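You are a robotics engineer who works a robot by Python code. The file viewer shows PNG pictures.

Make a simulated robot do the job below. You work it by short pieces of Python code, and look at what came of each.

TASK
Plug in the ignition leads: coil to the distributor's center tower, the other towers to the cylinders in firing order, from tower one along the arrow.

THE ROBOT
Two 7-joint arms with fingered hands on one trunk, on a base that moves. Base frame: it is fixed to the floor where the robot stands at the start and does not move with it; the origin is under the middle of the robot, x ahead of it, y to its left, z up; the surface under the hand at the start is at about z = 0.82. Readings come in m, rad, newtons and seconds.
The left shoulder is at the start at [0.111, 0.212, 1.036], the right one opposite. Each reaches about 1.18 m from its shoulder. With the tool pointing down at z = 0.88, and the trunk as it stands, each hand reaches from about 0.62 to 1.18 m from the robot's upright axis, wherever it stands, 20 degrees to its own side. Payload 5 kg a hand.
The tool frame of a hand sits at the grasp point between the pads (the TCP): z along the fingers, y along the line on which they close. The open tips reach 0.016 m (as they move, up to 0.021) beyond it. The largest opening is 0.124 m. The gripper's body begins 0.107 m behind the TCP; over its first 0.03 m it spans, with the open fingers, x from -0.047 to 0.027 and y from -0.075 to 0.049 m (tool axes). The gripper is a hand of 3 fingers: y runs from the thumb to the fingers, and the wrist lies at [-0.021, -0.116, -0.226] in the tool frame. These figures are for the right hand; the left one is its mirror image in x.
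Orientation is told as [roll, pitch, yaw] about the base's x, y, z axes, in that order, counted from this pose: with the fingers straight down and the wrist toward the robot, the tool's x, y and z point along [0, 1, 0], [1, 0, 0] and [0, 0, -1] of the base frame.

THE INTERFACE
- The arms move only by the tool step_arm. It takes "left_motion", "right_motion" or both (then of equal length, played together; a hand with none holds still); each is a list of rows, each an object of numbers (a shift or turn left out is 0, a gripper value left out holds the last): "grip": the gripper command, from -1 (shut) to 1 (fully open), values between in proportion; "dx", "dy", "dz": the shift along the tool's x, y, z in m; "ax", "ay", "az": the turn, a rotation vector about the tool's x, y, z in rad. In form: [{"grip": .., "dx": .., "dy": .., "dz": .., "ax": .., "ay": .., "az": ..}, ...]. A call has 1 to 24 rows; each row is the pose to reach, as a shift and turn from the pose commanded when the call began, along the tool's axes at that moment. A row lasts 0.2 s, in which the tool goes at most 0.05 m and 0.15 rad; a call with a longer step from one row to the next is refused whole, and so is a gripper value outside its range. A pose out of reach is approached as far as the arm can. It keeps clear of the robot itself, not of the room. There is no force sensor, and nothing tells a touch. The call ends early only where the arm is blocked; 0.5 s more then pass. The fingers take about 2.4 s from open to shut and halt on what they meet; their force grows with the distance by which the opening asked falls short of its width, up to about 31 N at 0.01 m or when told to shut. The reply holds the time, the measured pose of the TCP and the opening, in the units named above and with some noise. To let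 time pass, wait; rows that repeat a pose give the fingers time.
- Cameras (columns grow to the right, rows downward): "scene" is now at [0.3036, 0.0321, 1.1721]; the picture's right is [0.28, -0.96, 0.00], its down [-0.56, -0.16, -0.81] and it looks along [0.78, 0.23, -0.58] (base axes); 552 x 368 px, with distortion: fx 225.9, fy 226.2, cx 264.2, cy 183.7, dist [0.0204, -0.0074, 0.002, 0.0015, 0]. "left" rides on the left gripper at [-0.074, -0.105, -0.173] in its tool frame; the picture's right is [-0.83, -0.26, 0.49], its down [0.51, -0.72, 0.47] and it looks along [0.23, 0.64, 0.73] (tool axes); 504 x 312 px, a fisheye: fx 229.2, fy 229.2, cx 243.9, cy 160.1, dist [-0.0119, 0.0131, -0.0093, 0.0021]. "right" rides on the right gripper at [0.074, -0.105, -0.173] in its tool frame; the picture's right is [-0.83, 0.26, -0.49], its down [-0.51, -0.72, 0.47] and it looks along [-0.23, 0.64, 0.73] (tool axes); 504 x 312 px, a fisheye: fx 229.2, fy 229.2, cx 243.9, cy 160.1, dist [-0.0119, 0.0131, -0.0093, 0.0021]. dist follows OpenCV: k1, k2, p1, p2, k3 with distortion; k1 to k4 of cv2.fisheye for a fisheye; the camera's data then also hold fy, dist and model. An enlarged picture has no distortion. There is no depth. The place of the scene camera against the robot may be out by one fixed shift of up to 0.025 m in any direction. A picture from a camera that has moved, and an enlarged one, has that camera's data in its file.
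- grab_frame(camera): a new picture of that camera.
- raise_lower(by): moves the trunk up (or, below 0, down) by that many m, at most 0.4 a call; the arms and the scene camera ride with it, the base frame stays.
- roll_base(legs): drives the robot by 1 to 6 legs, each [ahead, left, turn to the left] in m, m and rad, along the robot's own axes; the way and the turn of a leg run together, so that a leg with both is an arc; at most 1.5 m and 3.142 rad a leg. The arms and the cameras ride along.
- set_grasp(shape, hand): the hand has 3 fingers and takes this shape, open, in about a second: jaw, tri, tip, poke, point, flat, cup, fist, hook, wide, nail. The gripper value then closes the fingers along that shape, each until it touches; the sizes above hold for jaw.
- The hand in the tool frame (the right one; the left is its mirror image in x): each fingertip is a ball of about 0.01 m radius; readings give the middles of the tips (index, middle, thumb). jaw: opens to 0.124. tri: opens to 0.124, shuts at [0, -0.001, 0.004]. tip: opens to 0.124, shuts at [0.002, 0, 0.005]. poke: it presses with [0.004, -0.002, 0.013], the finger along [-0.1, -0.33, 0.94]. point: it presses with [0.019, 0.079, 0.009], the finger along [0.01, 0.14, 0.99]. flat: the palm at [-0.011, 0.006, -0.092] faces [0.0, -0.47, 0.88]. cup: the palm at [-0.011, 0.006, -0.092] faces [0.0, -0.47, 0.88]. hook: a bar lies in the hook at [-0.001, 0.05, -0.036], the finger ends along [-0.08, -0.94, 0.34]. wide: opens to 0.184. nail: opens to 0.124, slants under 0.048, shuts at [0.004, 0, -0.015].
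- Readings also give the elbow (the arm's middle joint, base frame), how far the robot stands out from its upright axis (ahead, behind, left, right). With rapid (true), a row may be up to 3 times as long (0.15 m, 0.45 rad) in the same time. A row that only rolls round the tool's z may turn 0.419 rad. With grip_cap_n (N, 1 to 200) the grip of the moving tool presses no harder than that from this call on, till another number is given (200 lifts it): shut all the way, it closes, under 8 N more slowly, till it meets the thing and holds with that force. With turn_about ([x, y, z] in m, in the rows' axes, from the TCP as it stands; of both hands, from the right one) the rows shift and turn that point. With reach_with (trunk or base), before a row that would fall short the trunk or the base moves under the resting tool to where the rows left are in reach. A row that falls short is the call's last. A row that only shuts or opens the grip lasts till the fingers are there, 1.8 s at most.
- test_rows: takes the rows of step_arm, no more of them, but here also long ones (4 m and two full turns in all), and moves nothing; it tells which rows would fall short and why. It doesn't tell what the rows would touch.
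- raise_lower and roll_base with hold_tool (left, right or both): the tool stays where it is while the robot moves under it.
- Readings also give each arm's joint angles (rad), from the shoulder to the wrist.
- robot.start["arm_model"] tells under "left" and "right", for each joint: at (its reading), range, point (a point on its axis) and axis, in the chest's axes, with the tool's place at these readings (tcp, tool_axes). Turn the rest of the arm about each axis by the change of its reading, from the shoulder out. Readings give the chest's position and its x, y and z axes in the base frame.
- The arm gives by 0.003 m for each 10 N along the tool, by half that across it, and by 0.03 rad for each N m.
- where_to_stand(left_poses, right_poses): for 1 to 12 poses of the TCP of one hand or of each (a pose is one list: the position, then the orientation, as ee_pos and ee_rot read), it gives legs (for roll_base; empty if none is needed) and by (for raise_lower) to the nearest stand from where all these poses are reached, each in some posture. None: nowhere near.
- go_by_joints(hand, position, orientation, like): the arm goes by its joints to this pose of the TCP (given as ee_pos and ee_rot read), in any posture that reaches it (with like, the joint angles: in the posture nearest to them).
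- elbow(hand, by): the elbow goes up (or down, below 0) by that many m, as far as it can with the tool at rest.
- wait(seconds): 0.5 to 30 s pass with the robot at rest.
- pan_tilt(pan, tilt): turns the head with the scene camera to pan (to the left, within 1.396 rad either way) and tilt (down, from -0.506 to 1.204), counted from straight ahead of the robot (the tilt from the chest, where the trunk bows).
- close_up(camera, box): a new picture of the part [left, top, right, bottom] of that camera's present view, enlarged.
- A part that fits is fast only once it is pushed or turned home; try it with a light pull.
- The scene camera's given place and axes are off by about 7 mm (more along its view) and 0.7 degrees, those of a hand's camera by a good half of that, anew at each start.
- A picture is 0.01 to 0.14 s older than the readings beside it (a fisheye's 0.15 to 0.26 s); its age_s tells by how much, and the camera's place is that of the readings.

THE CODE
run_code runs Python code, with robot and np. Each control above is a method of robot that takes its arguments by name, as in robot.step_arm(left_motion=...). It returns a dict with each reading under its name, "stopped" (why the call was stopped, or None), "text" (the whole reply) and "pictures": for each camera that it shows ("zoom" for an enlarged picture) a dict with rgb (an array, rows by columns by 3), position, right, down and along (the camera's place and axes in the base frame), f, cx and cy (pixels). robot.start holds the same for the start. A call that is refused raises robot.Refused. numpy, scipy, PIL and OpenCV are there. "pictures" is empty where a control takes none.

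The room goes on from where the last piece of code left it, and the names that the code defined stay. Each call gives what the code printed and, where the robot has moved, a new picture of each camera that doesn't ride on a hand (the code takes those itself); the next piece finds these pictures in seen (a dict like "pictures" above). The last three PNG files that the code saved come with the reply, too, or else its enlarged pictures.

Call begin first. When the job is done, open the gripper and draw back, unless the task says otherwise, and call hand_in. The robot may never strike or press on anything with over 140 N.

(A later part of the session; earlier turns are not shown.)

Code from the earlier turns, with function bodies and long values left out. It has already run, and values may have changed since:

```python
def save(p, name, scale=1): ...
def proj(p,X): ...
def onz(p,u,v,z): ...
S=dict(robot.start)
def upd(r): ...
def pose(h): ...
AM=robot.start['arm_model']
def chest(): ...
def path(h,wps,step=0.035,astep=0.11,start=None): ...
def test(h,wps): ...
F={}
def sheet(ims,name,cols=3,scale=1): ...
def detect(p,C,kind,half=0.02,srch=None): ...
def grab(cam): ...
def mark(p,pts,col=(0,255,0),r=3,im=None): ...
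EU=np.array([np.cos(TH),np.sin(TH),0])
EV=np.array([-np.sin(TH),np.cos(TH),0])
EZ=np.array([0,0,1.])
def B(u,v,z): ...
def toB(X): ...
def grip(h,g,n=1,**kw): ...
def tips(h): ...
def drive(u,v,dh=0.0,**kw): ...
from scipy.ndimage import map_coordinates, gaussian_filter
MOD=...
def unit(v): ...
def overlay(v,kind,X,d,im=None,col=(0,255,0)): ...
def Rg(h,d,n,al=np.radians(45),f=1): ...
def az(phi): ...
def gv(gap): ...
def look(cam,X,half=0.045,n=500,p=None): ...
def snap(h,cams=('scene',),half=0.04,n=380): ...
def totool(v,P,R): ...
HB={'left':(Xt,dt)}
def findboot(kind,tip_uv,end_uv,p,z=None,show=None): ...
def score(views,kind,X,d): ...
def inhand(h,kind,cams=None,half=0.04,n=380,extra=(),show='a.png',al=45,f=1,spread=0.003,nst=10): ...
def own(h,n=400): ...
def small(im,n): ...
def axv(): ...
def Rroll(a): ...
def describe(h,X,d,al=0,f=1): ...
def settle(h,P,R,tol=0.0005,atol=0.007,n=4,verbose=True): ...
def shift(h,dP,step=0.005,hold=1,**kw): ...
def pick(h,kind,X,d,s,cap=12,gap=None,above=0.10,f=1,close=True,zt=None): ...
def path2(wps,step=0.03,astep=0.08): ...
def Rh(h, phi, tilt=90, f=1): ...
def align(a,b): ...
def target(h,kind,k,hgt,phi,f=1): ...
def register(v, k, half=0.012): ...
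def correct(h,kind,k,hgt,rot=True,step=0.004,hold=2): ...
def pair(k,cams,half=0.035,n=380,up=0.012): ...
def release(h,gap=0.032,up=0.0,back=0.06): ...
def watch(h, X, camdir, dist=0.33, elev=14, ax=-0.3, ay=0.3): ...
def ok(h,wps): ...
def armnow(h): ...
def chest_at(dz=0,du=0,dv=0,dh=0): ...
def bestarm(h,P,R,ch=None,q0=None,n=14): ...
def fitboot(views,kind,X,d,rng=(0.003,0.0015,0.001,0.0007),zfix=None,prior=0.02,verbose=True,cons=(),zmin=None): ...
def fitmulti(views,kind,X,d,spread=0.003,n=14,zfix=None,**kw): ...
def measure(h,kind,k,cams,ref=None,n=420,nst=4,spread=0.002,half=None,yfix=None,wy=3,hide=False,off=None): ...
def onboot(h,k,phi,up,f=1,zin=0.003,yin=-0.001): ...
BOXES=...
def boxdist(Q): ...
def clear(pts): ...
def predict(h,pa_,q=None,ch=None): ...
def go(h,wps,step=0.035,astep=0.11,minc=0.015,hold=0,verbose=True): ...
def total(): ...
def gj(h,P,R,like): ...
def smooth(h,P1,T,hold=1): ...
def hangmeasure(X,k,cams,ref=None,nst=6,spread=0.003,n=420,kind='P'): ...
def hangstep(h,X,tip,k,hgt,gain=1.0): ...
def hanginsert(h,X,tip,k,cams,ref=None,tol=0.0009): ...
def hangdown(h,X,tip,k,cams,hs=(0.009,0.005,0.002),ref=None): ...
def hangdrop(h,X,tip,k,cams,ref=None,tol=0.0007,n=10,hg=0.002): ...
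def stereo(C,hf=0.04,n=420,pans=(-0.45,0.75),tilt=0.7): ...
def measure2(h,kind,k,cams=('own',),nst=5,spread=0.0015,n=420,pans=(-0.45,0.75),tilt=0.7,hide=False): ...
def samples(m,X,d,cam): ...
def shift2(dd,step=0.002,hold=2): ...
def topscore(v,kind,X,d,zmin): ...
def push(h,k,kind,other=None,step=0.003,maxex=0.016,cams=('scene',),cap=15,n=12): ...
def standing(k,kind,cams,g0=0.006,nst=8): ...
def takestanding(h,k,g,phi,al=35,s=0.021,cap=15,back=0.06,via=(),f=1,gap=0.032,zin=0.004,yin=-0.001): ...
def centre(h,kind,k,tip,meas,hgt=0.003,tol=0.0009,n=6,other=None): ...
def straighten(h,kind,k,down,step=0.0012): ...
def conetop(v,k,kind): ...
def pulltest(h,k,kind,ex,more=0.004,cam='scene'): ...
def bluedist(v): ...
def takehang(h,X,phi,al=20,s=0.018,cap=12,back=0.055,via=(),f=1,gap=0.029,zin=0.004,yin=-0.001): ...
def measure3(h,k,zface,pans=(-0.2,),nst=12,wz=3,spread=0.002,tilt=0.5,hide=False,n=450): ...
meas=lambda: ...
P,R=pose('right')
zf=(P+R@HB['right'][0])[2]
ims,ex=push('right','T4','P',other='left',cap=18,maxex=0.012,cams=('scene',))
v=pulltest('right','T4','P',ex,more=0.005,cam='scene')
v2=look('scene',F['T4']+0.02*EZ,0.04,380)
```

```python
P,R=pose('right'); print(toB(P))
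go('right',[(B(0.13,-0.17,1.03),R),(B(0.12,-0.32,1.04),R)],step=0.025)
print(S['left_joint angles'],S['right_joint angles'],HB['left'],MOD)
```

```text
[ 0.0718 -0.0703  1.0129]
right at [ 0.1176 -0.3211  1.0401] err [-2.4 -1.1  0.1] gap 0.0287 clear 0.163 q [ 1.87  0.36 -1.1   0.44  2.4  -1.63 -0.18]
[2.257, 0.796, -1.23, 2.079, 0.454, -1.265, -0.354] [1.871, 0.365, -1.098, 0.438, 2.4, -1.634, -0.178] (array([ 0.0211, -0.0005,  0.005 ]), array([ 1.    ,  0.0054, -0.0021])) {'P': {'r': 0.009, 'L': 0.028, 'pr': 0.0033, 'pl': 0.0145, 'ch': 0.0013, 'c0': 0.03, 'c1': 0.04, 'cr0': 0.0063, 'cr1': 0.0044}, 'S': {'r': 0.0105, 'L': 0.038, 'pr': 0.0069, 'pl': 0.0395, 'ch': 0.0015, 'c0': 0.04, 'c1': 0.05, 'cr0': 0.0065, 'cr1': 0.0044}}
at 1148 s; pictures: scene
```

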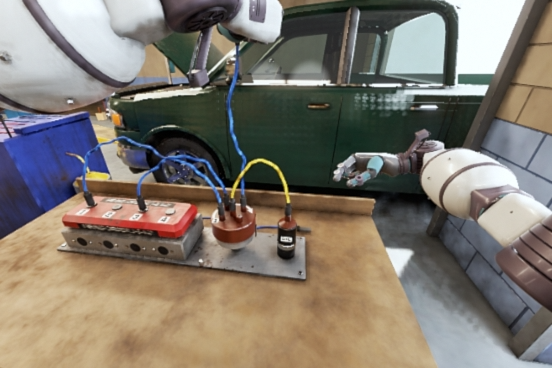

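```python
P,R=pose('right')
Pw,Rw=watch('right',F['C4']+0.03*EZ,45,0.40,10)
print(toB(Pw))
go('right',[(B(-0.1,-0.40,1.10),Rg('right',-EZ,az(90),np.radians(15))),(B(-0.22,-0.30,1.12),Rw)],step=0.035)
wl=[(B(0.02,0.04,1.40),Rh('left',-115,-55)),(B(-0.04,0.11,1.32),Rh('left',-70,-15)),(B(-0.09,0.16,1.23),Rh('left',-45,20)),(B(-0.10,0.19,1.13),Rh('left',-35,60)),(B(-0.07,0.20,1.07),Rh('left',-15,90))]
print(toB(pose('left')[0]))
print(test('left',wl))
for i in range(1,6): print(i,predict('left',path('left',wl[:i])))
```

```text
[-0.1102  0.0254  0.9718]
right hand would fall short: row 2 (row 2: joint 4 at its end (1 is at the shoulder); short by 0.039 m and 0.122 rad; the last pose is in reach with the trunk moved by 0.1 m; with reach_with the robot looks for a place from which the rows are in reach)
right fingertips at the last pose, as now bent (base frame): [[0.772, -0.254, 1.12], [0.73, -0.309, 1.11], [0.723, -0.246, 1.119]]
Traceback (most recent call last):
  File "code138", line 5, in <module>
    go('right',[(B(-0.1,-0.40,1.10),Rg('right',-EZ,az(90),np.radians(15))),(B(-0.22,-0.30,1.12),Rw)],step=0.035)
    ~~^^^^^^^^^^^^^^^^^^^^^^^^^^^^^^^^^^^^^^^^^^^^^^^^^^^^^^^^^^^^^^^^^^^^^^^^^^^^^^^^^^^^^^^^^^^^^^^^^^^^^^^^^^
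  File "code68", line 17, in go
    ok(h,w2); pa_=path(h,w2,step,astep); pa_+=[pa_[-1]]*hold; i=0
    ~~^^^^^^
  File "code57", line 4, in ok
    if 'every row is in reach' not in t: print(t); raise Exception('out of reach')
                                                   ^^^^^^^^^^^^^^^^^^^^^^^^^^^^^^^
Exception: out of reach
at 1148 s; pictures: scene
```

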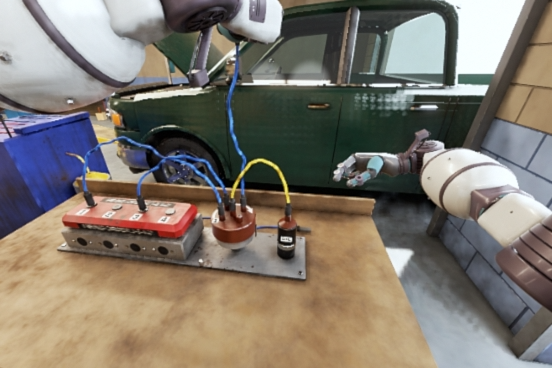

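```python
go('right',[(B(-0.1,-0.42,1.12),Rg('right',-EZ,az(85),np.radians(15)))],step=0.035)
wl=[(B(0.02,0.04,1.40),Rh('left',-115,-55)),(B(-0.04,0.11,1.32),Rh('left',-70,-15)),(B(-0.09,0.16,1.23),Rh('left',-45,20)),(B(-0.10,0.19,1.13),Rh('left',-35,60)),(B(-0.07,0.20,1.07),Rh('left',-15,90))]
print(toB(pose('left')[0]))
print(test('left',wl))
for i in range(1,6): print(i,predict('left',path('left',wl[:i])))
```

```text
right at [-0.1021 -0.4171  1.1185] err [-2.1  2.9 -1.5] gap 0.0287 clear 0.303 q [ 1.58  1.43 -1.15  2.08  2.28 -0.26  0.58]
[ 0.021  -0.0381  1.4151]
every row is in reach
left fingertips at the last pose, as now bent (base frame): [[0.763, 0.281, 1.082], [0.762, 0.282, 1.057], [0.762, 0.246, 1.07]]
1 (0.3680101917270721, np.float64(1.578684315936982e-05), array([ 2.3224,  0.627 , -1.1402,  1.7425,  0.7201, -1.8534, -0.0407]))
2 (0.36432890611775376, np.float64(0.0001959767560659807), array([ 2.4564,  0.8146, -1.3494,  1.7124,  1.1644, -1.977 ,  0.9487]))
3 (0.36432890611775376, np.float64(0.0001959767560659807), array([ 2.2344,  1.1908, -1.2127,  2.0837,  1.176 , -1.718 ,  1.6752]))
4 (0.2860031127482973, np.float64(0.0001959767560659807), array([ 1.8897,  1.5745, -1.3359,  2.3772,  0.5488, -0.9895,  2.4792]))
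5 (0.14163421198364598, np.float64(0.00022374415242535067), array([ 0.6678,  1.1157, -0.3834,  2.3238, -0.412 , -1.2323,  2.972 ]))
at 1151 s; pictures: scene
```

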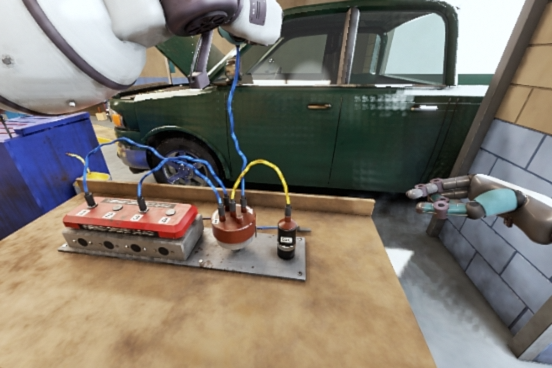

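```python
print(np.round(AM['left']['range'],2))
wl=[(B(0.02,0.035,1.385),Rh('left',-115,-55)),(B(-0.04,0.10,1.31),Rh('left',-70,-15)),(B(-0.08,0.15,1.24),Rh('left',-45,20))]
go('left',wl,step=0.02,astep=0.08)
upd(robot.wait(seconds=0.6))
sheet([look('scene',B(-0.02,0.08,1.12),0.22,700),own('left')],'a.png',2)
```

```text
[[-1.15  2.97]
 [-0.4   2.57]
 [-2.57  2.57]
 [ 0.03  2.51]
 [-2.86  2.86]
 [-2.01  2.01]
 [-3.    3.  ]]
left at [-0.0812  0.1497  1.2417] err [-1.2 -0.3  1.7] gap 0.0135 clear 0.404 q [ 2.39  1.17 -1.38  2.05  1.21 -1.68  1.7 ]
at 1160 s; pictures: scene, a.png
```

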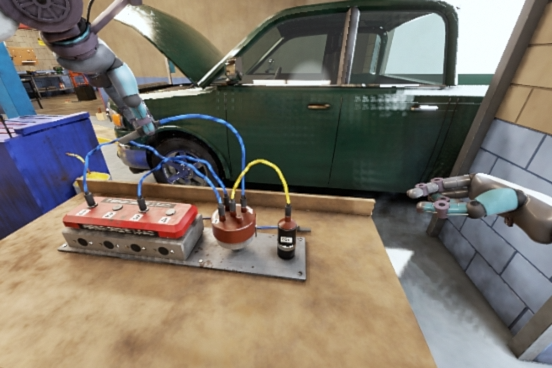

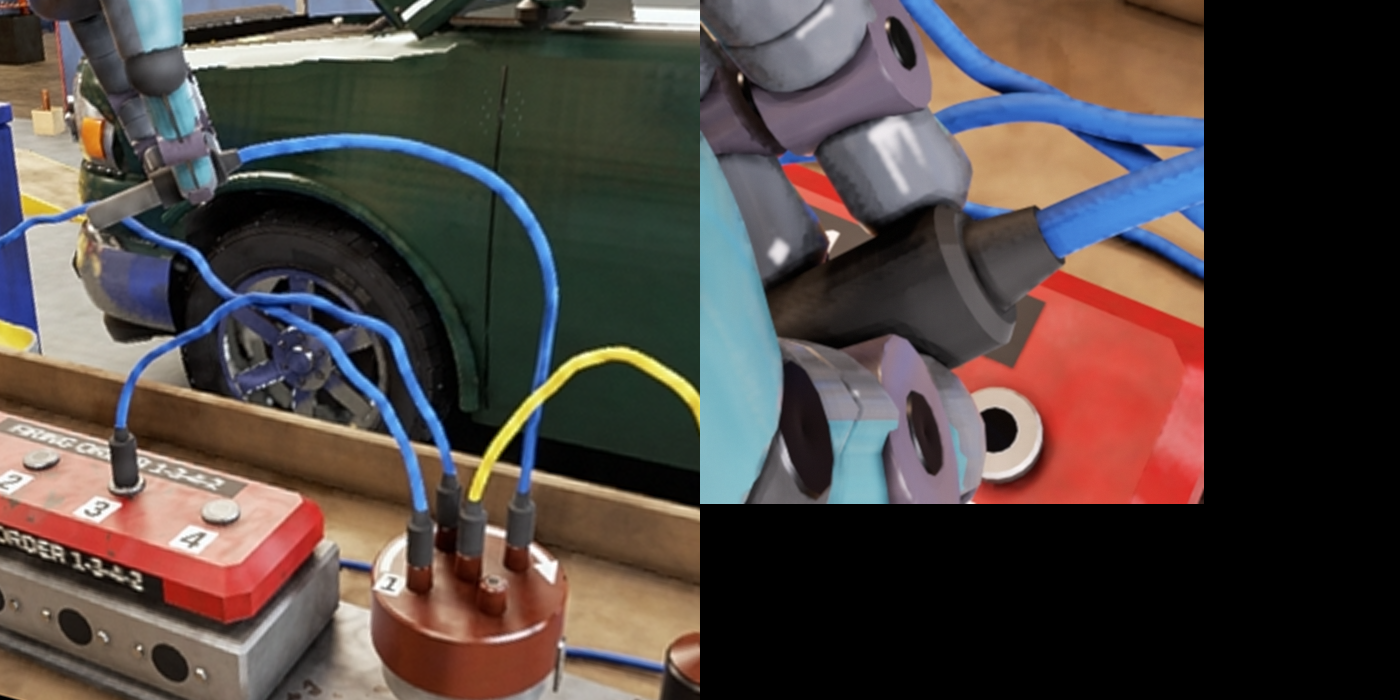

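```python
P,R=pose('left'); Xt,dt=HB['left']; X=P+R@Xt; d=R@dt
vs=[look('scene',X,0.06,500),look('left',X-d*0.02,0.05,500),look('right',X,0.06,500)]
X2,d2=fitmulti(vs[:2],'S',X,d,0.003,12)
describe('left',R.T@(X2-P),R.T@d2); print(tips('left'))
sheet([overlay(v,'S',X2,d2) for v in vs],'a.png',3)
```

```text
score 16.7 in hand: face x 22.7; axis y,z at index (-0.1,6.3) middle (-2.1,5.5); tilt y -4.5 z -2.0 deg; gap 13.5
[[-0.0119  0.0162  0.0051]
 [ 0.0126  0.0171  0.0042]
 [ 0.0005 -0.0188  0.0042]]
at 1160 s; pictures: a.png
```

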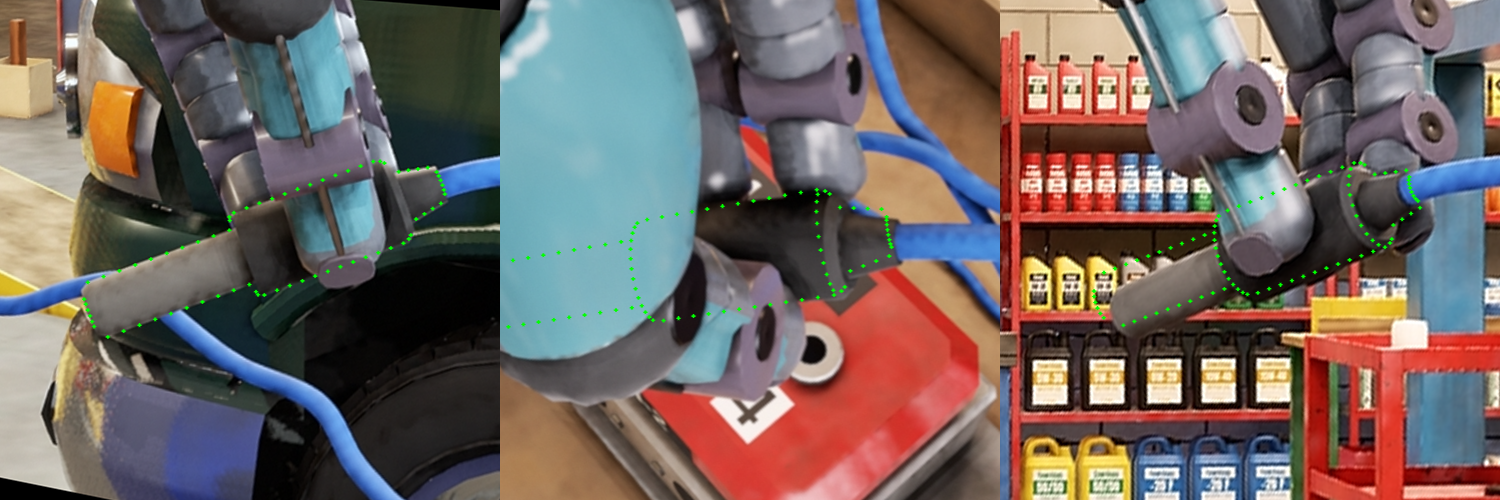

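```python
HB['left']=(R.T@(X2-P),R.T@d2)
P0=pose('left')[0].copy()
r=drive(-0.80,0.0,0,hold_tool='left'); print(r['stopped'],toB(pose('left')[0]),toB(pose('right')[0]))
r=upd(robot.raise_lower(by=0.13,hold_tool='left')); print(r['stopped'],toB(pose('left')[0]),toB(pose('right')[0]),chest()[0])
r=drive(-0.88,0.11,0,hold_tool='left'); print(r['stopped'],toB(pose('left')[0]),toB(pose('right')[0]))
print(S['left_joint angles'])
wl=[(B(-0.10,0.18,1.14),Rh('left',-32,60)),(B(-0.07,0.20,1.07),Rh('left',-15,90)),target('left','S','C4',0.008,-15)]
print(test('left',wl))
for i in range(1,4): print(i,predict('left',path('left',wl[:i])))
```

```text
base [-0.7978 -0.0013 -0.004 ]
None [-0.0803  0.1472  1.2405] [-0.1211 -0.2384  1.1192]
None [-0.0789  0.1473  1.2384] [-0.121  -0.2405  1.2484] [ 0.1182 -0.1192  1.3551]
base [-0.8834  0.1134 -0.004 ]
None [-0.0784  0.1473  1.2403] [-0.2025 -0.1269  1.2496]
[2.002, 0.531, -1.625, 1.716, 1.018, -1.571, 2.086]
every row is in reach
left fingertips at the last pose, as now bent (base frame): [[0.824, 0.301, 1.041], [0.824, 0.304, 1.017], [0.823, 0.267, 1.027]]
1 (0.294366678095411, np.float64(5.020625074841908e-05), array([ 1.697 ,  0.7203, -1.6976,  2.0403,  0.231 , -1.4514,  2.9088]))
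2 (0.13912532730320043, np.float64(0.00019149539060114547), array([ 0.8607,  0.4553, -0.9944,  1.7764, -0.7747, -1.3876,  2.972 ]))
3 (0.08180863706935908, np.float64(0.00019149539060114547), array([ 0.7496,  0.2711, -0.7498,  1.5107, -1.0437, -1.0862,  2.972 ]))
at 1171 s; pictures: scene
```

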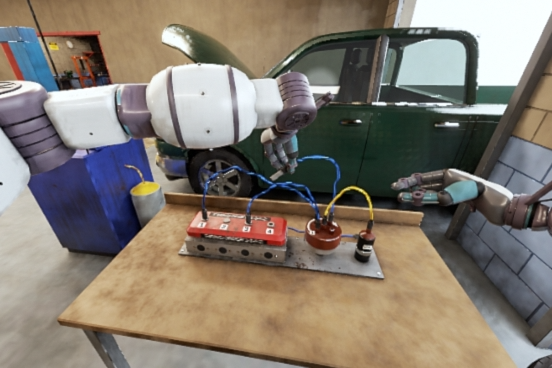

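```python
go('left',wl[:2],step=0.015,astep=0.07)
upd(robot.wait(seconds=0.6))
sheet([look('scene',B(-0.02,0.12,1.07),0.18,700),own('left')],'a.png',2)
Pw,Rw=watch('right',F['C4']+0.03*EZ,48,0.42,10); print(toB(Pw))
ww=[(B(-0.22,-0.09,1.12),Rw),(Pw,Rw)]
print(test('right',ww)); print(predict('right',path('right',ww)))
```

```text
left at [-0.0706  0.2009  1.0695] err [-0.6  0.9 -0.5] gap 0.0151 clear 0.144 q [ 0.9   0.48 -1.06  1.78 -0.74 -1.42  3.  ]
[-0.1141  0.0053  0.9753]
every row is in reach
right fingertips at the last pose, as now bent (base frame): [[0.795, 0.068, 0.976], [0.757, 0.01, 0.965], [0.746, 0.073, 0.975]]
(0.08137690730473632, np.float64(0.0001875682720882788), array([ 0.528 ,  0.5838, -0.5382,  1.6886,  0.6545, -0.1189,  1.5433]))
at 1176 s; pictures: scene, a.png
```

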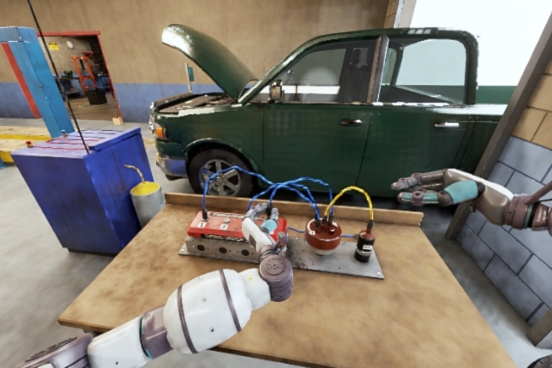

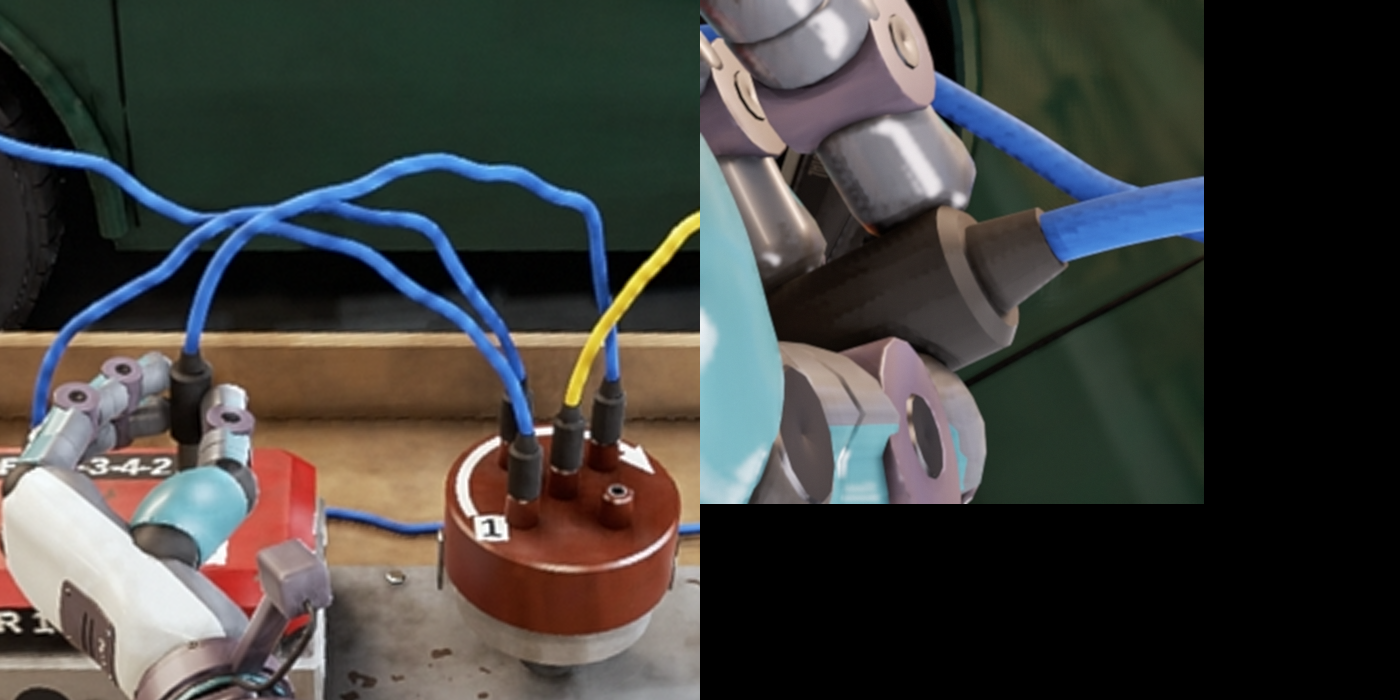

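```python
Pt,Rt=target('left','S','C4',0.012,-18)
go('left',[(Pt+0.01*EZ-0.02*EU,Rt),(Pt,Rt)],step=0.012,hold=1)
Pw,Rw=watch('right',F['C4']+0.03*EZ,50,0.44,10); print(toB(Pw))
go('right',[(B(-0.22,-0.09,1.12),Rw),(Pw,Rw)],step=0.03)
upd(robot.wait(seconds=0.6))
meas=lambda:measure('left','S','C4',('scene','right'),ref=(None,'C4'),nst=8)
tip,d,ims=meas()
sheet(ims+[look('left',F['C4']+0.04*EZ,0.06,420)],'a.png',3)
```

```text
left at [-0.0067  0.2033  1.0317] err [-0.9  0.3  0.7] gap 0.0151 clear 0.093 q [ 0.8   0.34 -0.83  1.53 -0.97 -1.09  3.01]
[-0.1199 -0.0137  0.9787]
right at [-0.1189 -0.0159  0.9765] err [ 1.  -2.2 -2.2] gap 0.0287 clear 0.090 q [ 0.57  0.69 -0.63  1.68  0.75 -0.05  1.54]
[C4 0.21 1.5mm] score 19.0 tip vs socket (u,v,z) mm [ 2.6  4.2 13.9] lean u 2.8 v 5.1 deg
in hand: face x 21.5; axis y,z at index (-2.6,7.0) middle (-2.0,6.6); tilt y 1.5 z -0.9 deg; gap 15.1
at 1182 s; pictures: scene, a.png
```

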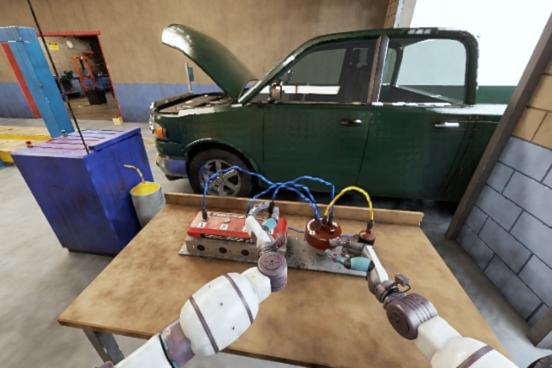

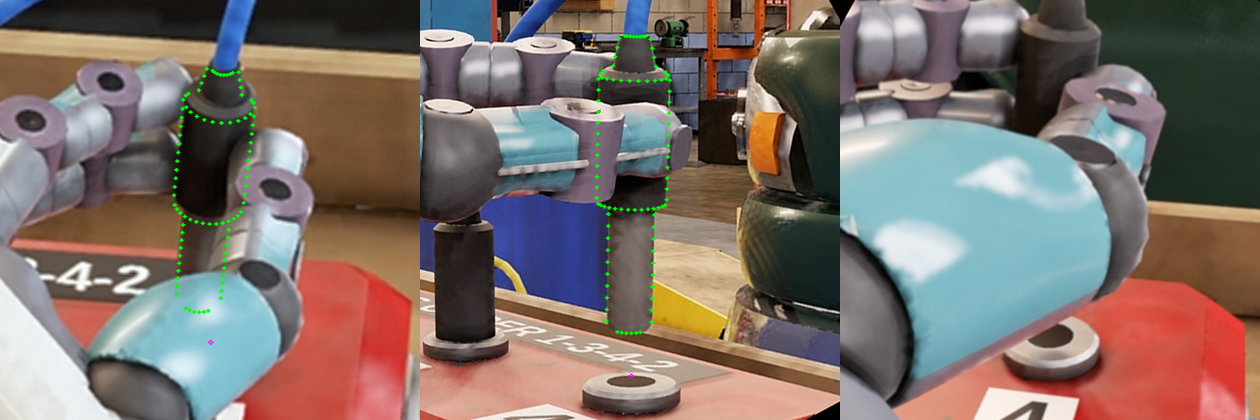

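```python
v=ims[1] if isinstance(ims[1],dict) else None
vr=look('right',F['C4'],0.025,400)
uv,s,rad,vis,Pp=detect(vr,F['C4'],'C',0.012); print(uv,s)
correct('left','S','C4',0.006)
upd(robot.wait(seconds=0.6))
tip,d,ims=measure('left','S','C4',('scene','right'),ref=(None,'C4'),nst=8)
sheet(ims+[mark(vr,[F['C4']],(255,0,255),2)],'a.png',3)
```

```text
[198.3078 211.7384] 0.22645123302936554
by readings: tip [0.1 0.8 5.1] lean -0.0 0.3
[C4 0.64 1.1mm] score 23.0 tip vs socket (u,v,z) mm [-0.1  1.2  7.9] lean u -0.6 v 1.3 deg
in hand: face x 18.7; axis y,z at index (-3.2,7.8) middle (-2.2,7.0); tilt y 2.2 z -1.8 deg; gap 14.6
at 1185 s; pictures: scene, a.png
```

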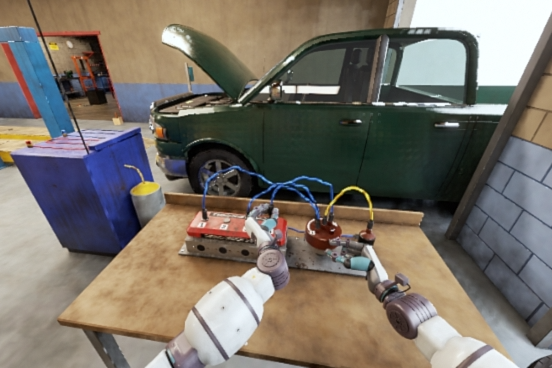

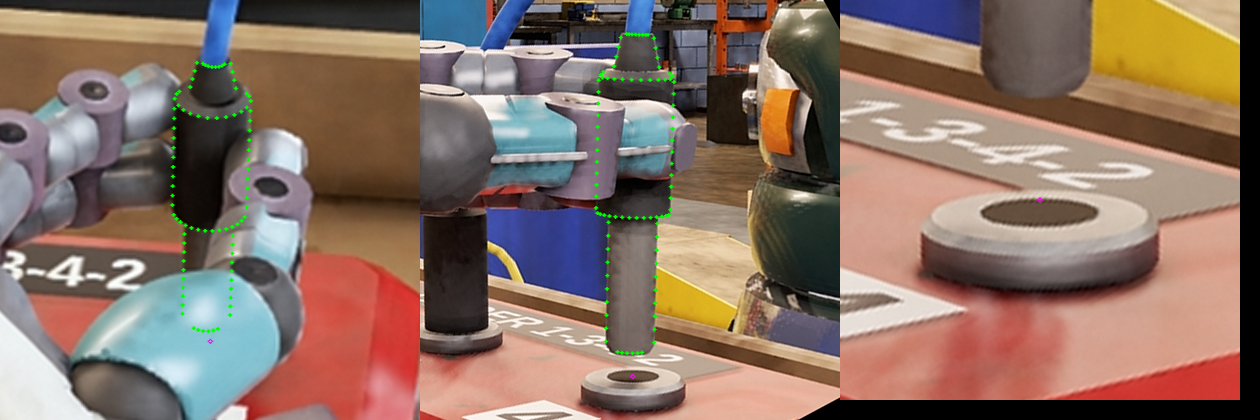

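```python
meas=lambda:measure('left','S','C4',('scene','right'),ref=(None,'C4'),nst=6,spread=0.0015)
tip,ims,okc=centre('left','S','C4',tip,meas,hgt=0.0015,tol=0.0008)
print(okc); sheet(ims,'a.png',2)
```

```text
[C4 0.46 2.1mm] score 23.5 tip vs socket (u,v,z) mm [1.2 0.3 0.7] lean u -1.1 v 1.1 deg
in hand: face x 20.7; axis y,z at index (-2.8,7.6) middle (-2.1,6.7); tilt y 1.8 z -2.0 deg; gap 14.6
[C4 0.51 1.4mm] score 22.8 tip vs socket (u,v,z) mm [ 0.1 -0.2  1.6] lean u -1.3 v 0.8 deg
in hand: face x 20.6; axis y,z at index (-0.9,6.7) middle (-0.3,5.8); tilt y 1.5 z -2.2 deg; gap 14.6
True
at 1187 s; pictures: scene, a.png
```

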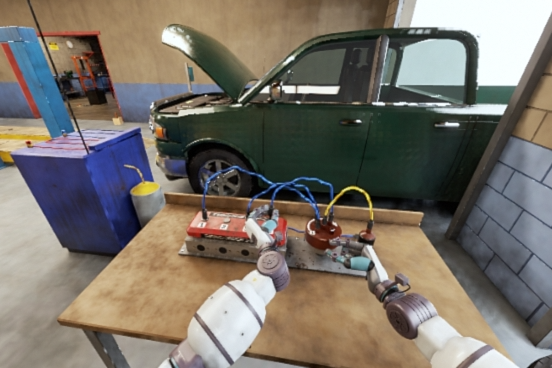

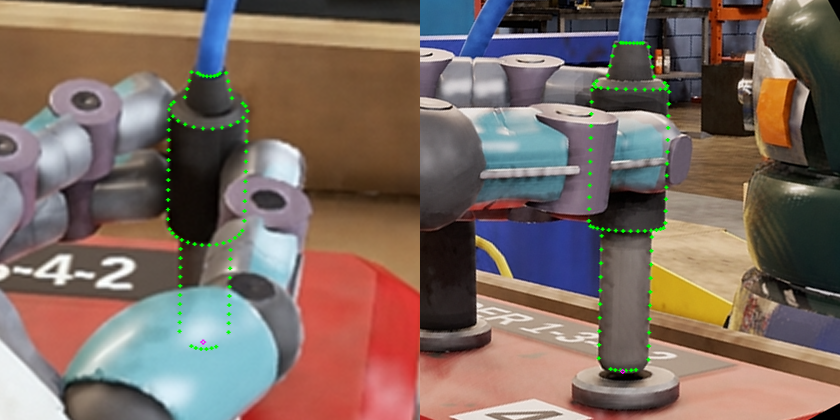

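```python
print(shift('left',-0.007*EZ,step=0.0007,hold=2)*1000)
upd(robot.wait(seconds=0.5))
tip,d,ims=measure('left','S','C4',('scene','right'),ref=(None,None),nst=6,spread=0.0015,hide=True)
sheet(ims+[look('right',F['C4'],0.025,420)],'a.png',3)
```

```text
[-2.6 -0.6 -6.4]
score 22.9 tip vs socket (u,v,z) mm [ 0.5 -0.2 -4.7] lean u -0.0 v 1.5 deg
in hand: face x 20.5; axis y,z at index (-1.5,8.3) middle (-0.4,7.8); tilt y 2.7 z -1.2 deg; gap 14.4
at 1190 s; pictures: scene, a.png
```

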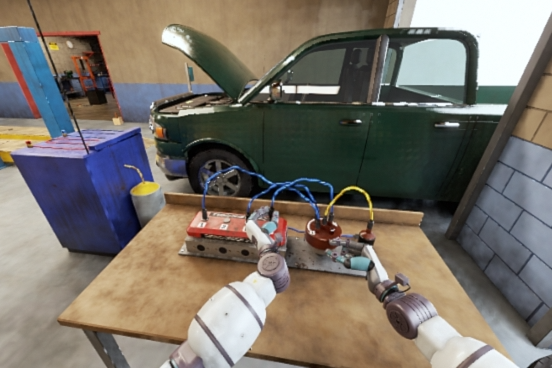

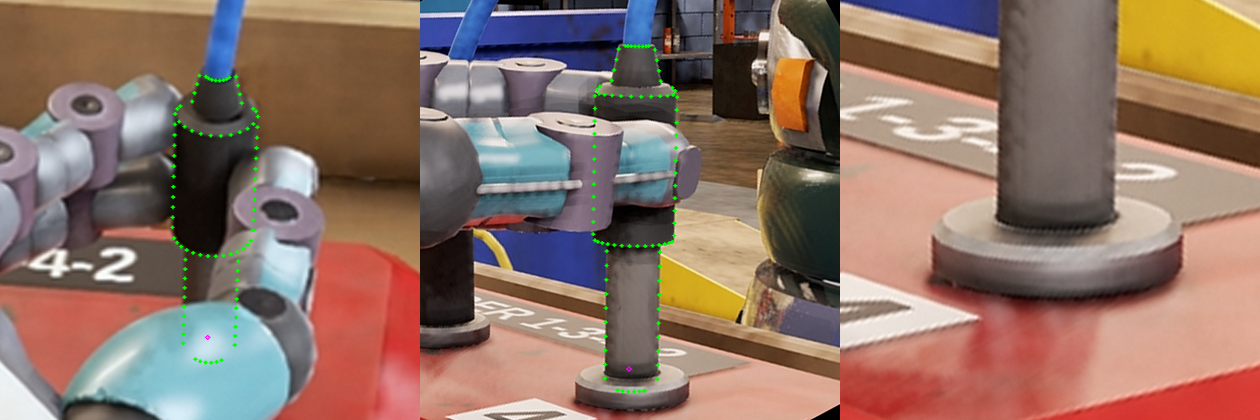

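```python
print(shift('left',-0.009*EZ+0.0008*EU+0.0006*EV,step=0.0012,hold=2)*1000)
print(shift('left',-0.010*EZ+0.0005*EU+0.0003*EV,step=0.0012,hold=2)*1000)
upd(robot.wait(seconds=0.5))
tip,d,ims=measure('left','S','C4',('scene','right'),ref=(None,None),nst=6,spread=0.0015,hide=True)
sheet(ims+[look('right',F['C4']+0.03*EZ,0.07,420)],'a.png',3)
```

```text
[ 0.1  1.2 -9.4]
[ 2.6  0.5 -8.2]
score 22.7 tip vs socket (u,v,z) mm [  0.9  -0.1 -21.2] lean u -1.1 v 0.1 deg
in hand: face x 19.5; axis y,z at index (-1.0,6.9) middle (-0.6,6.0); tilt y 0.9 z -2.0 deg; gap 15.9
at 1195 s; pictures: scene, a.png
```

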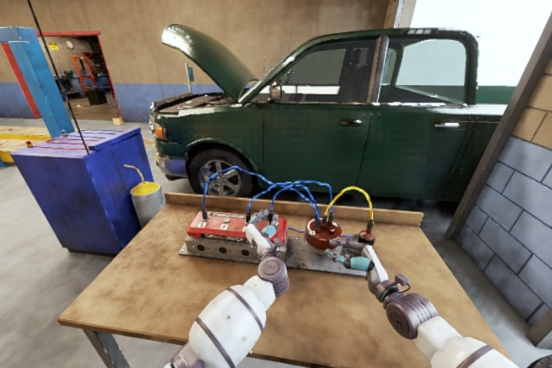

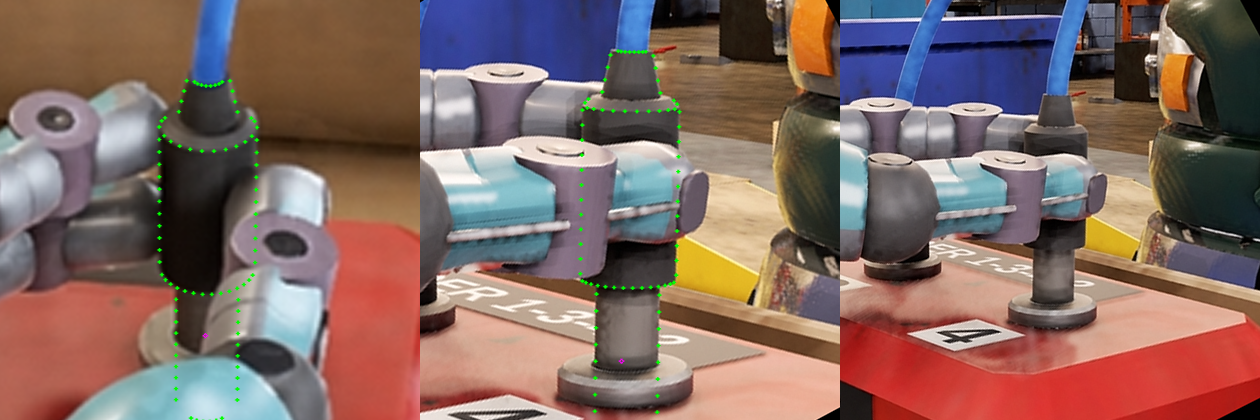

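```python
print(shift('left',-0.003*EZ,step=0.001,hold=2)*1000)
release('left',0.034,back=0.07)
P,R=pose('left')
go('left',[(P-0.05*EU+0.04*EZ,R)],step=0.02)
upd(robot.set_grasp(shape='tip',hand='left'))
grip('left',gv(0.036))
upd(robot.wait(seconds=0.5))
Xs,ds,ims=standing('C4','S',('scene','right'),g0=0.016)
sheet(ims,'a.png',2)
Rq=Rg('left',-EZ,az(-18),np.radians(30)); Pq=F['C4']+EZ*(0.016+0.028)-Rq@np.array([0,-0.001,0.004])
wq=[(Pq-az(-18)*0.05+0.02*EZ,Rq),(Pq,Rq)]
print(test('left',wq),predict('left',path('left',wq)))
```

```text
[-1.4  0.7 -1.7]
left at [-0.123   0.2247  1.0387] err [-1.4  0.  -0.8] gap 0.0347 clear 0.116 q [ 0.44  0.25 -0.53  1.88 -1.   -1.    2.74]
score 26.1 face vs socket [ 1.4 -0.2 16.6] lean u -0.3 v 0.6
every row is in reach
left fingertips at the last pose, as now bent (base frame): [[0.83, 0.314, 1.002], [0.768, 0.284, 1.021], [0.826, 0.257, 1.002]] (0.12220134341921685, np.float64(5.046928751124017e-05), array([ 0.755 ,  0.1595, -0.5345,  1.6167, -0.5239, -1.2652,  2.1788]))
at 1205 s; pictures: scene, a.png
```

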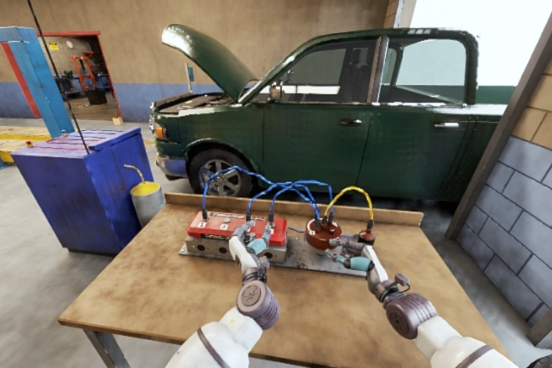

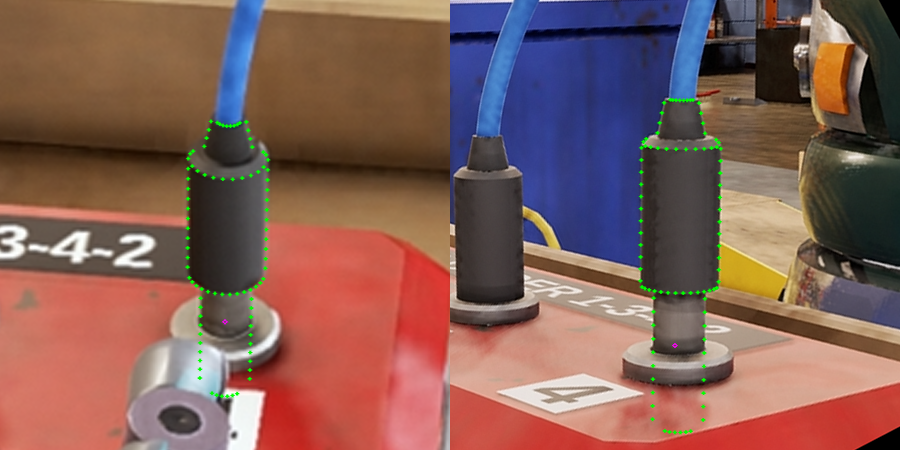

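```python
takestanding('left','C4',0.016,-18,al=30,s=0.028,gap=0.036,back=0.05)
ims,ex=push('left','C4','S',cap=18,maxex=0.014,step=0.004,cams=('right',))
sheet(ims[-6:],'a.png',3)
```

```text
left at [-0.0493  0.218   1.0236] err [1.8 0.4 0.7] gap 0.0373 clear 0.137 q [ 0.69  0.21 -0.52  1.79 -0.5  -1.34  2.14]
left at [-0.0043  0.2014  1.0031] err [-0.8 -0.7  0.2] gap 0.0373 clear 0.126 q [ 0.78  0.2  -0.6   1.62 -0.49 -1.3   2.23]
left settled [np.float64(1.1), np.float64(1.3), np.float64(2.1)] err [ 1.  -0.3 -2.7] 0.002 gap 0.0373 elbow [-0.58  0.4   0.96]
0.0153 [-0.0022  0.0162  0.0053  0.0127 -0.0059 -0.0681  0.     -0.0192  0.0028] [ 1.  -0.4 -2.5]
{'left': array([-0.9,  0.5,  0.9])}
gap -0.4 excess 4.9
at 1215 s; pictures: scene, a.png
```

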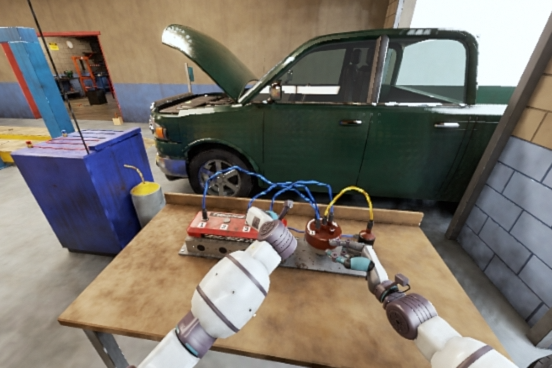

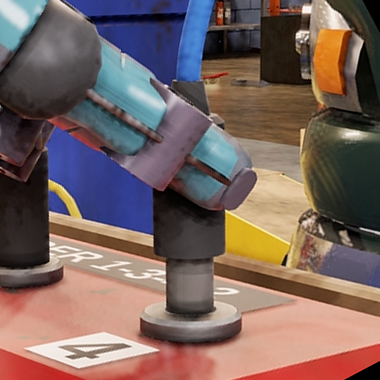

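```python
def conetop(v,k,kind):
    m=MOD[kind]; vw=F[k]-v['position']; vh=unit([vw[0],vw[1],0]); w=np.cross(vh,EZ); hs=np.arange(-0.006,m['pl']+0.012,0.0001); best=None
    for off_ in np.arange(-0.003,0.0031,0.001):
        uv=proj(v,F[k]+(m['c1']+hs)[:,None]*EZ-vh*0.0035+w*off_); px=np.stack([map_coordinates(v['rgb'][...,c].astype(float),[uv[:,1],uv[:,0]],order=1,mode='nearest') for c in range(3)],1)
        sat=px[:,2]-px[:,1] if k not in('TC','CO') else px[:,0]-px[:,2]; i=np.argmax((sat>0.5*sat.max())&(sat>35))
        if i>0 and (best is None or hs[i]<best): best=hs[i]
    return best
print(conetop(ims[-1],'C4','S'))
ims,ex=push('left','C4','S',cap=18,maxex=0.012,step=0.004,cams=('right',))
sheet(ims[-6:],'a.png',3)
```

```text
0.016800000000000058
{'left': array([-0.6, -0.8, -1. ])}
gap 15.9 excess 3.0
{'left': array([-0.1,  1.4, -1.9])}
gap 13.7 excess 5.1
{'left': array([ 1.7,  0.4, -5. ])}
gap 7.9 excess 4.0
{'left': array([-0.4, -0.1, -5. ])}
gap 3.9 excess 3.0
{'left': array([-1.4, -0.3, -3.1])}
gap 0.4 excess 3.9
at 1224 s; pictures: scene, a.png
```

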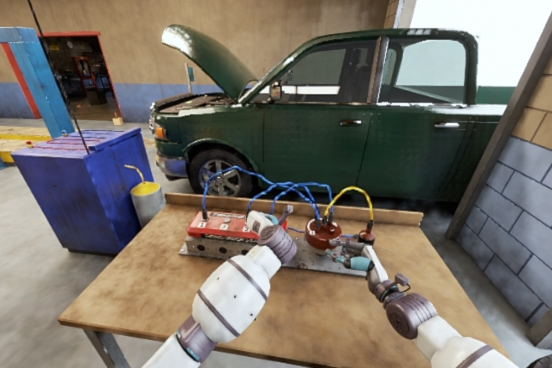

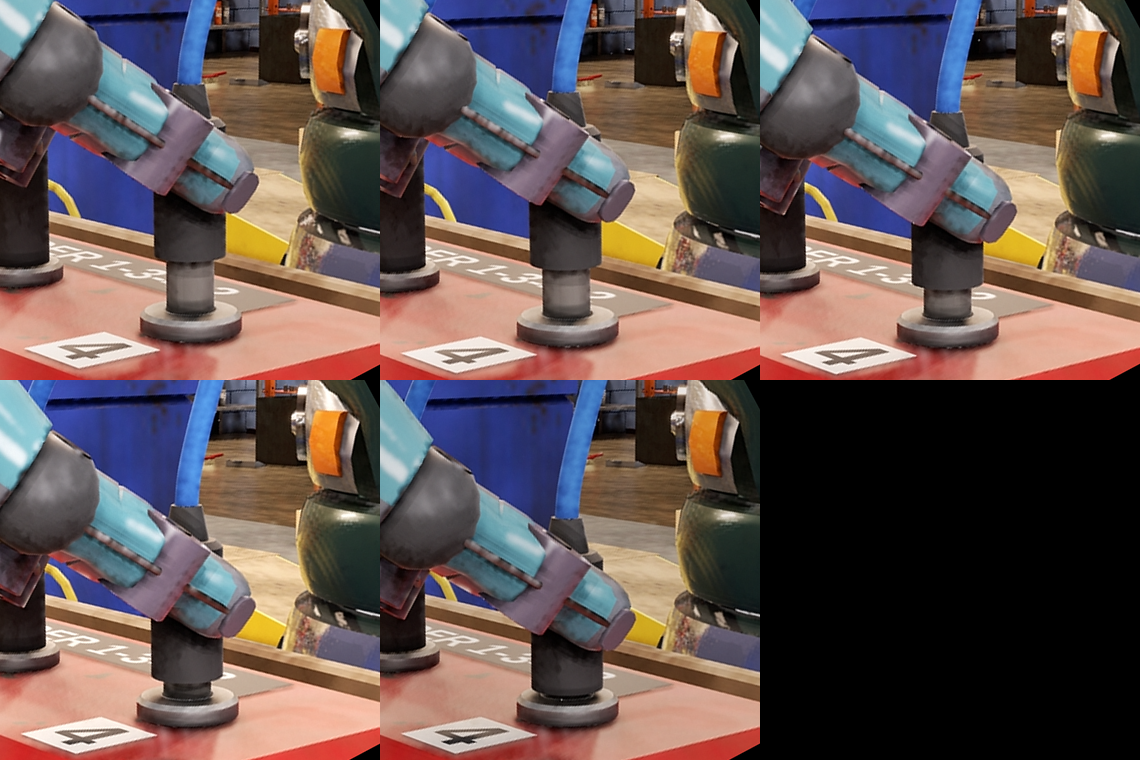

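```python
o=shift2({'left':-0.004*EZ},step=0.001); ex=ex+0.004+o['left'][2]/1000
upd(robot.wait(seconds=0.5)); v0=pair('C4',('right',),0.055,380,0.035)[0]; print(conetop(v0,'C4','S'),ex)
v=pulltest('left','C4','S',ex,more=0.005,cam='right')
sheet([v0,v],'a.png',2)
```

```text
{'left': array([ 0.3, -0.5, -1.6])}
-0.0019999999999999896 0.0062999999999999515
{'left': array([-0.2,  0.6, -1.2])}
{'left': array([1.1, 0.3, 0.4])}
{'left': array([ 0.2, -1.3,  0.3])}
gap pressed -0.0017999999999999891 after pull -0.0014999999999999883
at 1231 s; pictures: scene, a.png
```

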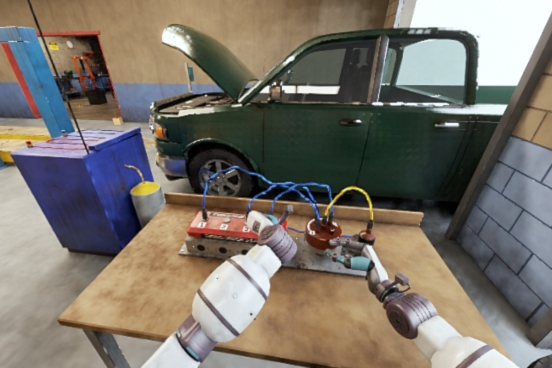

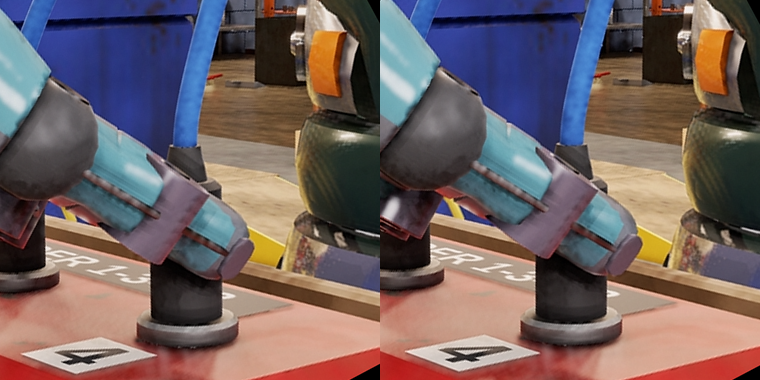

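```python
release('left',0.036,back=0.07)
P,R=pose('left'); go('left',[(P-0.08*EU+0.10*EZ+0.08*EV,R)],step=0.03)
P,R=pose('right'); go('right',[(P-0.06*EU-0.05*EV+0.05*EZ,R),(B(-0.22,-0.25,1.15),R)],step=0.03)
upd(robot.wait(seconds=0.6))
sheet([look('scene',B(0,0.28,1.0),0.27,700),look('scene',B(0.03,-0.08,0.97),0.2,700)],'a.png',2)
print([conetop(look('scene',F[k]+0.03*EZ,0.05,400),k,'S') for k in('C1','C3','C4')])
```

```text
left at [-0.1495  0.3032  1.0952] err [ 2.9 -0.5  1.5] gap 0.0343 clear 0.199 q [ 0.61  0.43 -0.46  2.15 -0.34 -1.53  2.08]
right at [-0.2188 -0.2511  1.1491] err [ 1.2 -1.1 -0.9] gap 0.0287 clear 0.264 q [ 0.52  1.43 -0.64  1.93  0.94  0.24  1.9 ]
[np.float64(0.014700000000000055), np.float64(-9.999999999998465e-05), np.float64(-0.0001999999999999849)]
at 1240 s; pictures: scene, a.png
```

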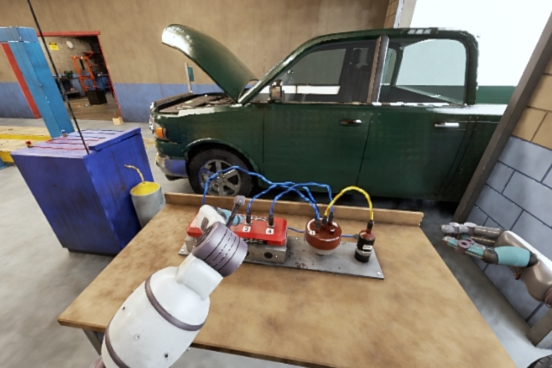

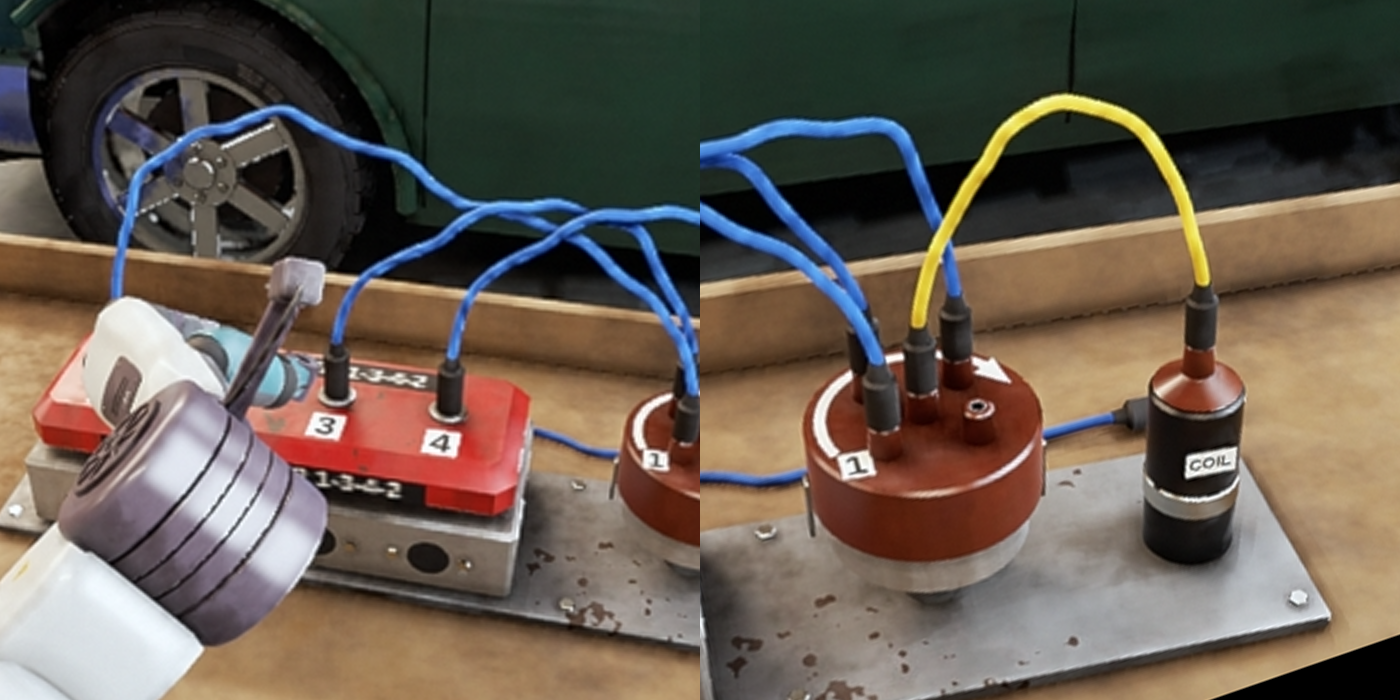

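```python
print(BOXES)
p=grab('scene'); save(p,'b.png',2)
for uv in [(457,225),(480,245),(520,290),(548,330),(440,232)]:
    print(uv,toB(onz(p,*uv,0.0)))
```

```text
[((-0.39, 0.25), (-0.465, 0.8), 0.8218), ((-0.065, 0.065), (0.135, 0.535), 0.955), ((0.25, 0.27), (-0.465, 0.8), 0.89), ((-0.06, 0.06), (-0.06, 0.06), 0.985), ((-0.028, 0.028), (-0.188, -0.132), 1.02)]
(457, 225) [ 1.4724 -1.5736  0.    ]
(480, 245) [ 1.1851 -1.6117  0.    ]
(520, 290) [ 0.7078 -1.5899  0.    ]
(548, 330) [ 0.4074 -1.5324  0.    ]
(440, 232) [ 1.3255 -1.3442  0.    ]
at 1240 s; pictures: b.png
```

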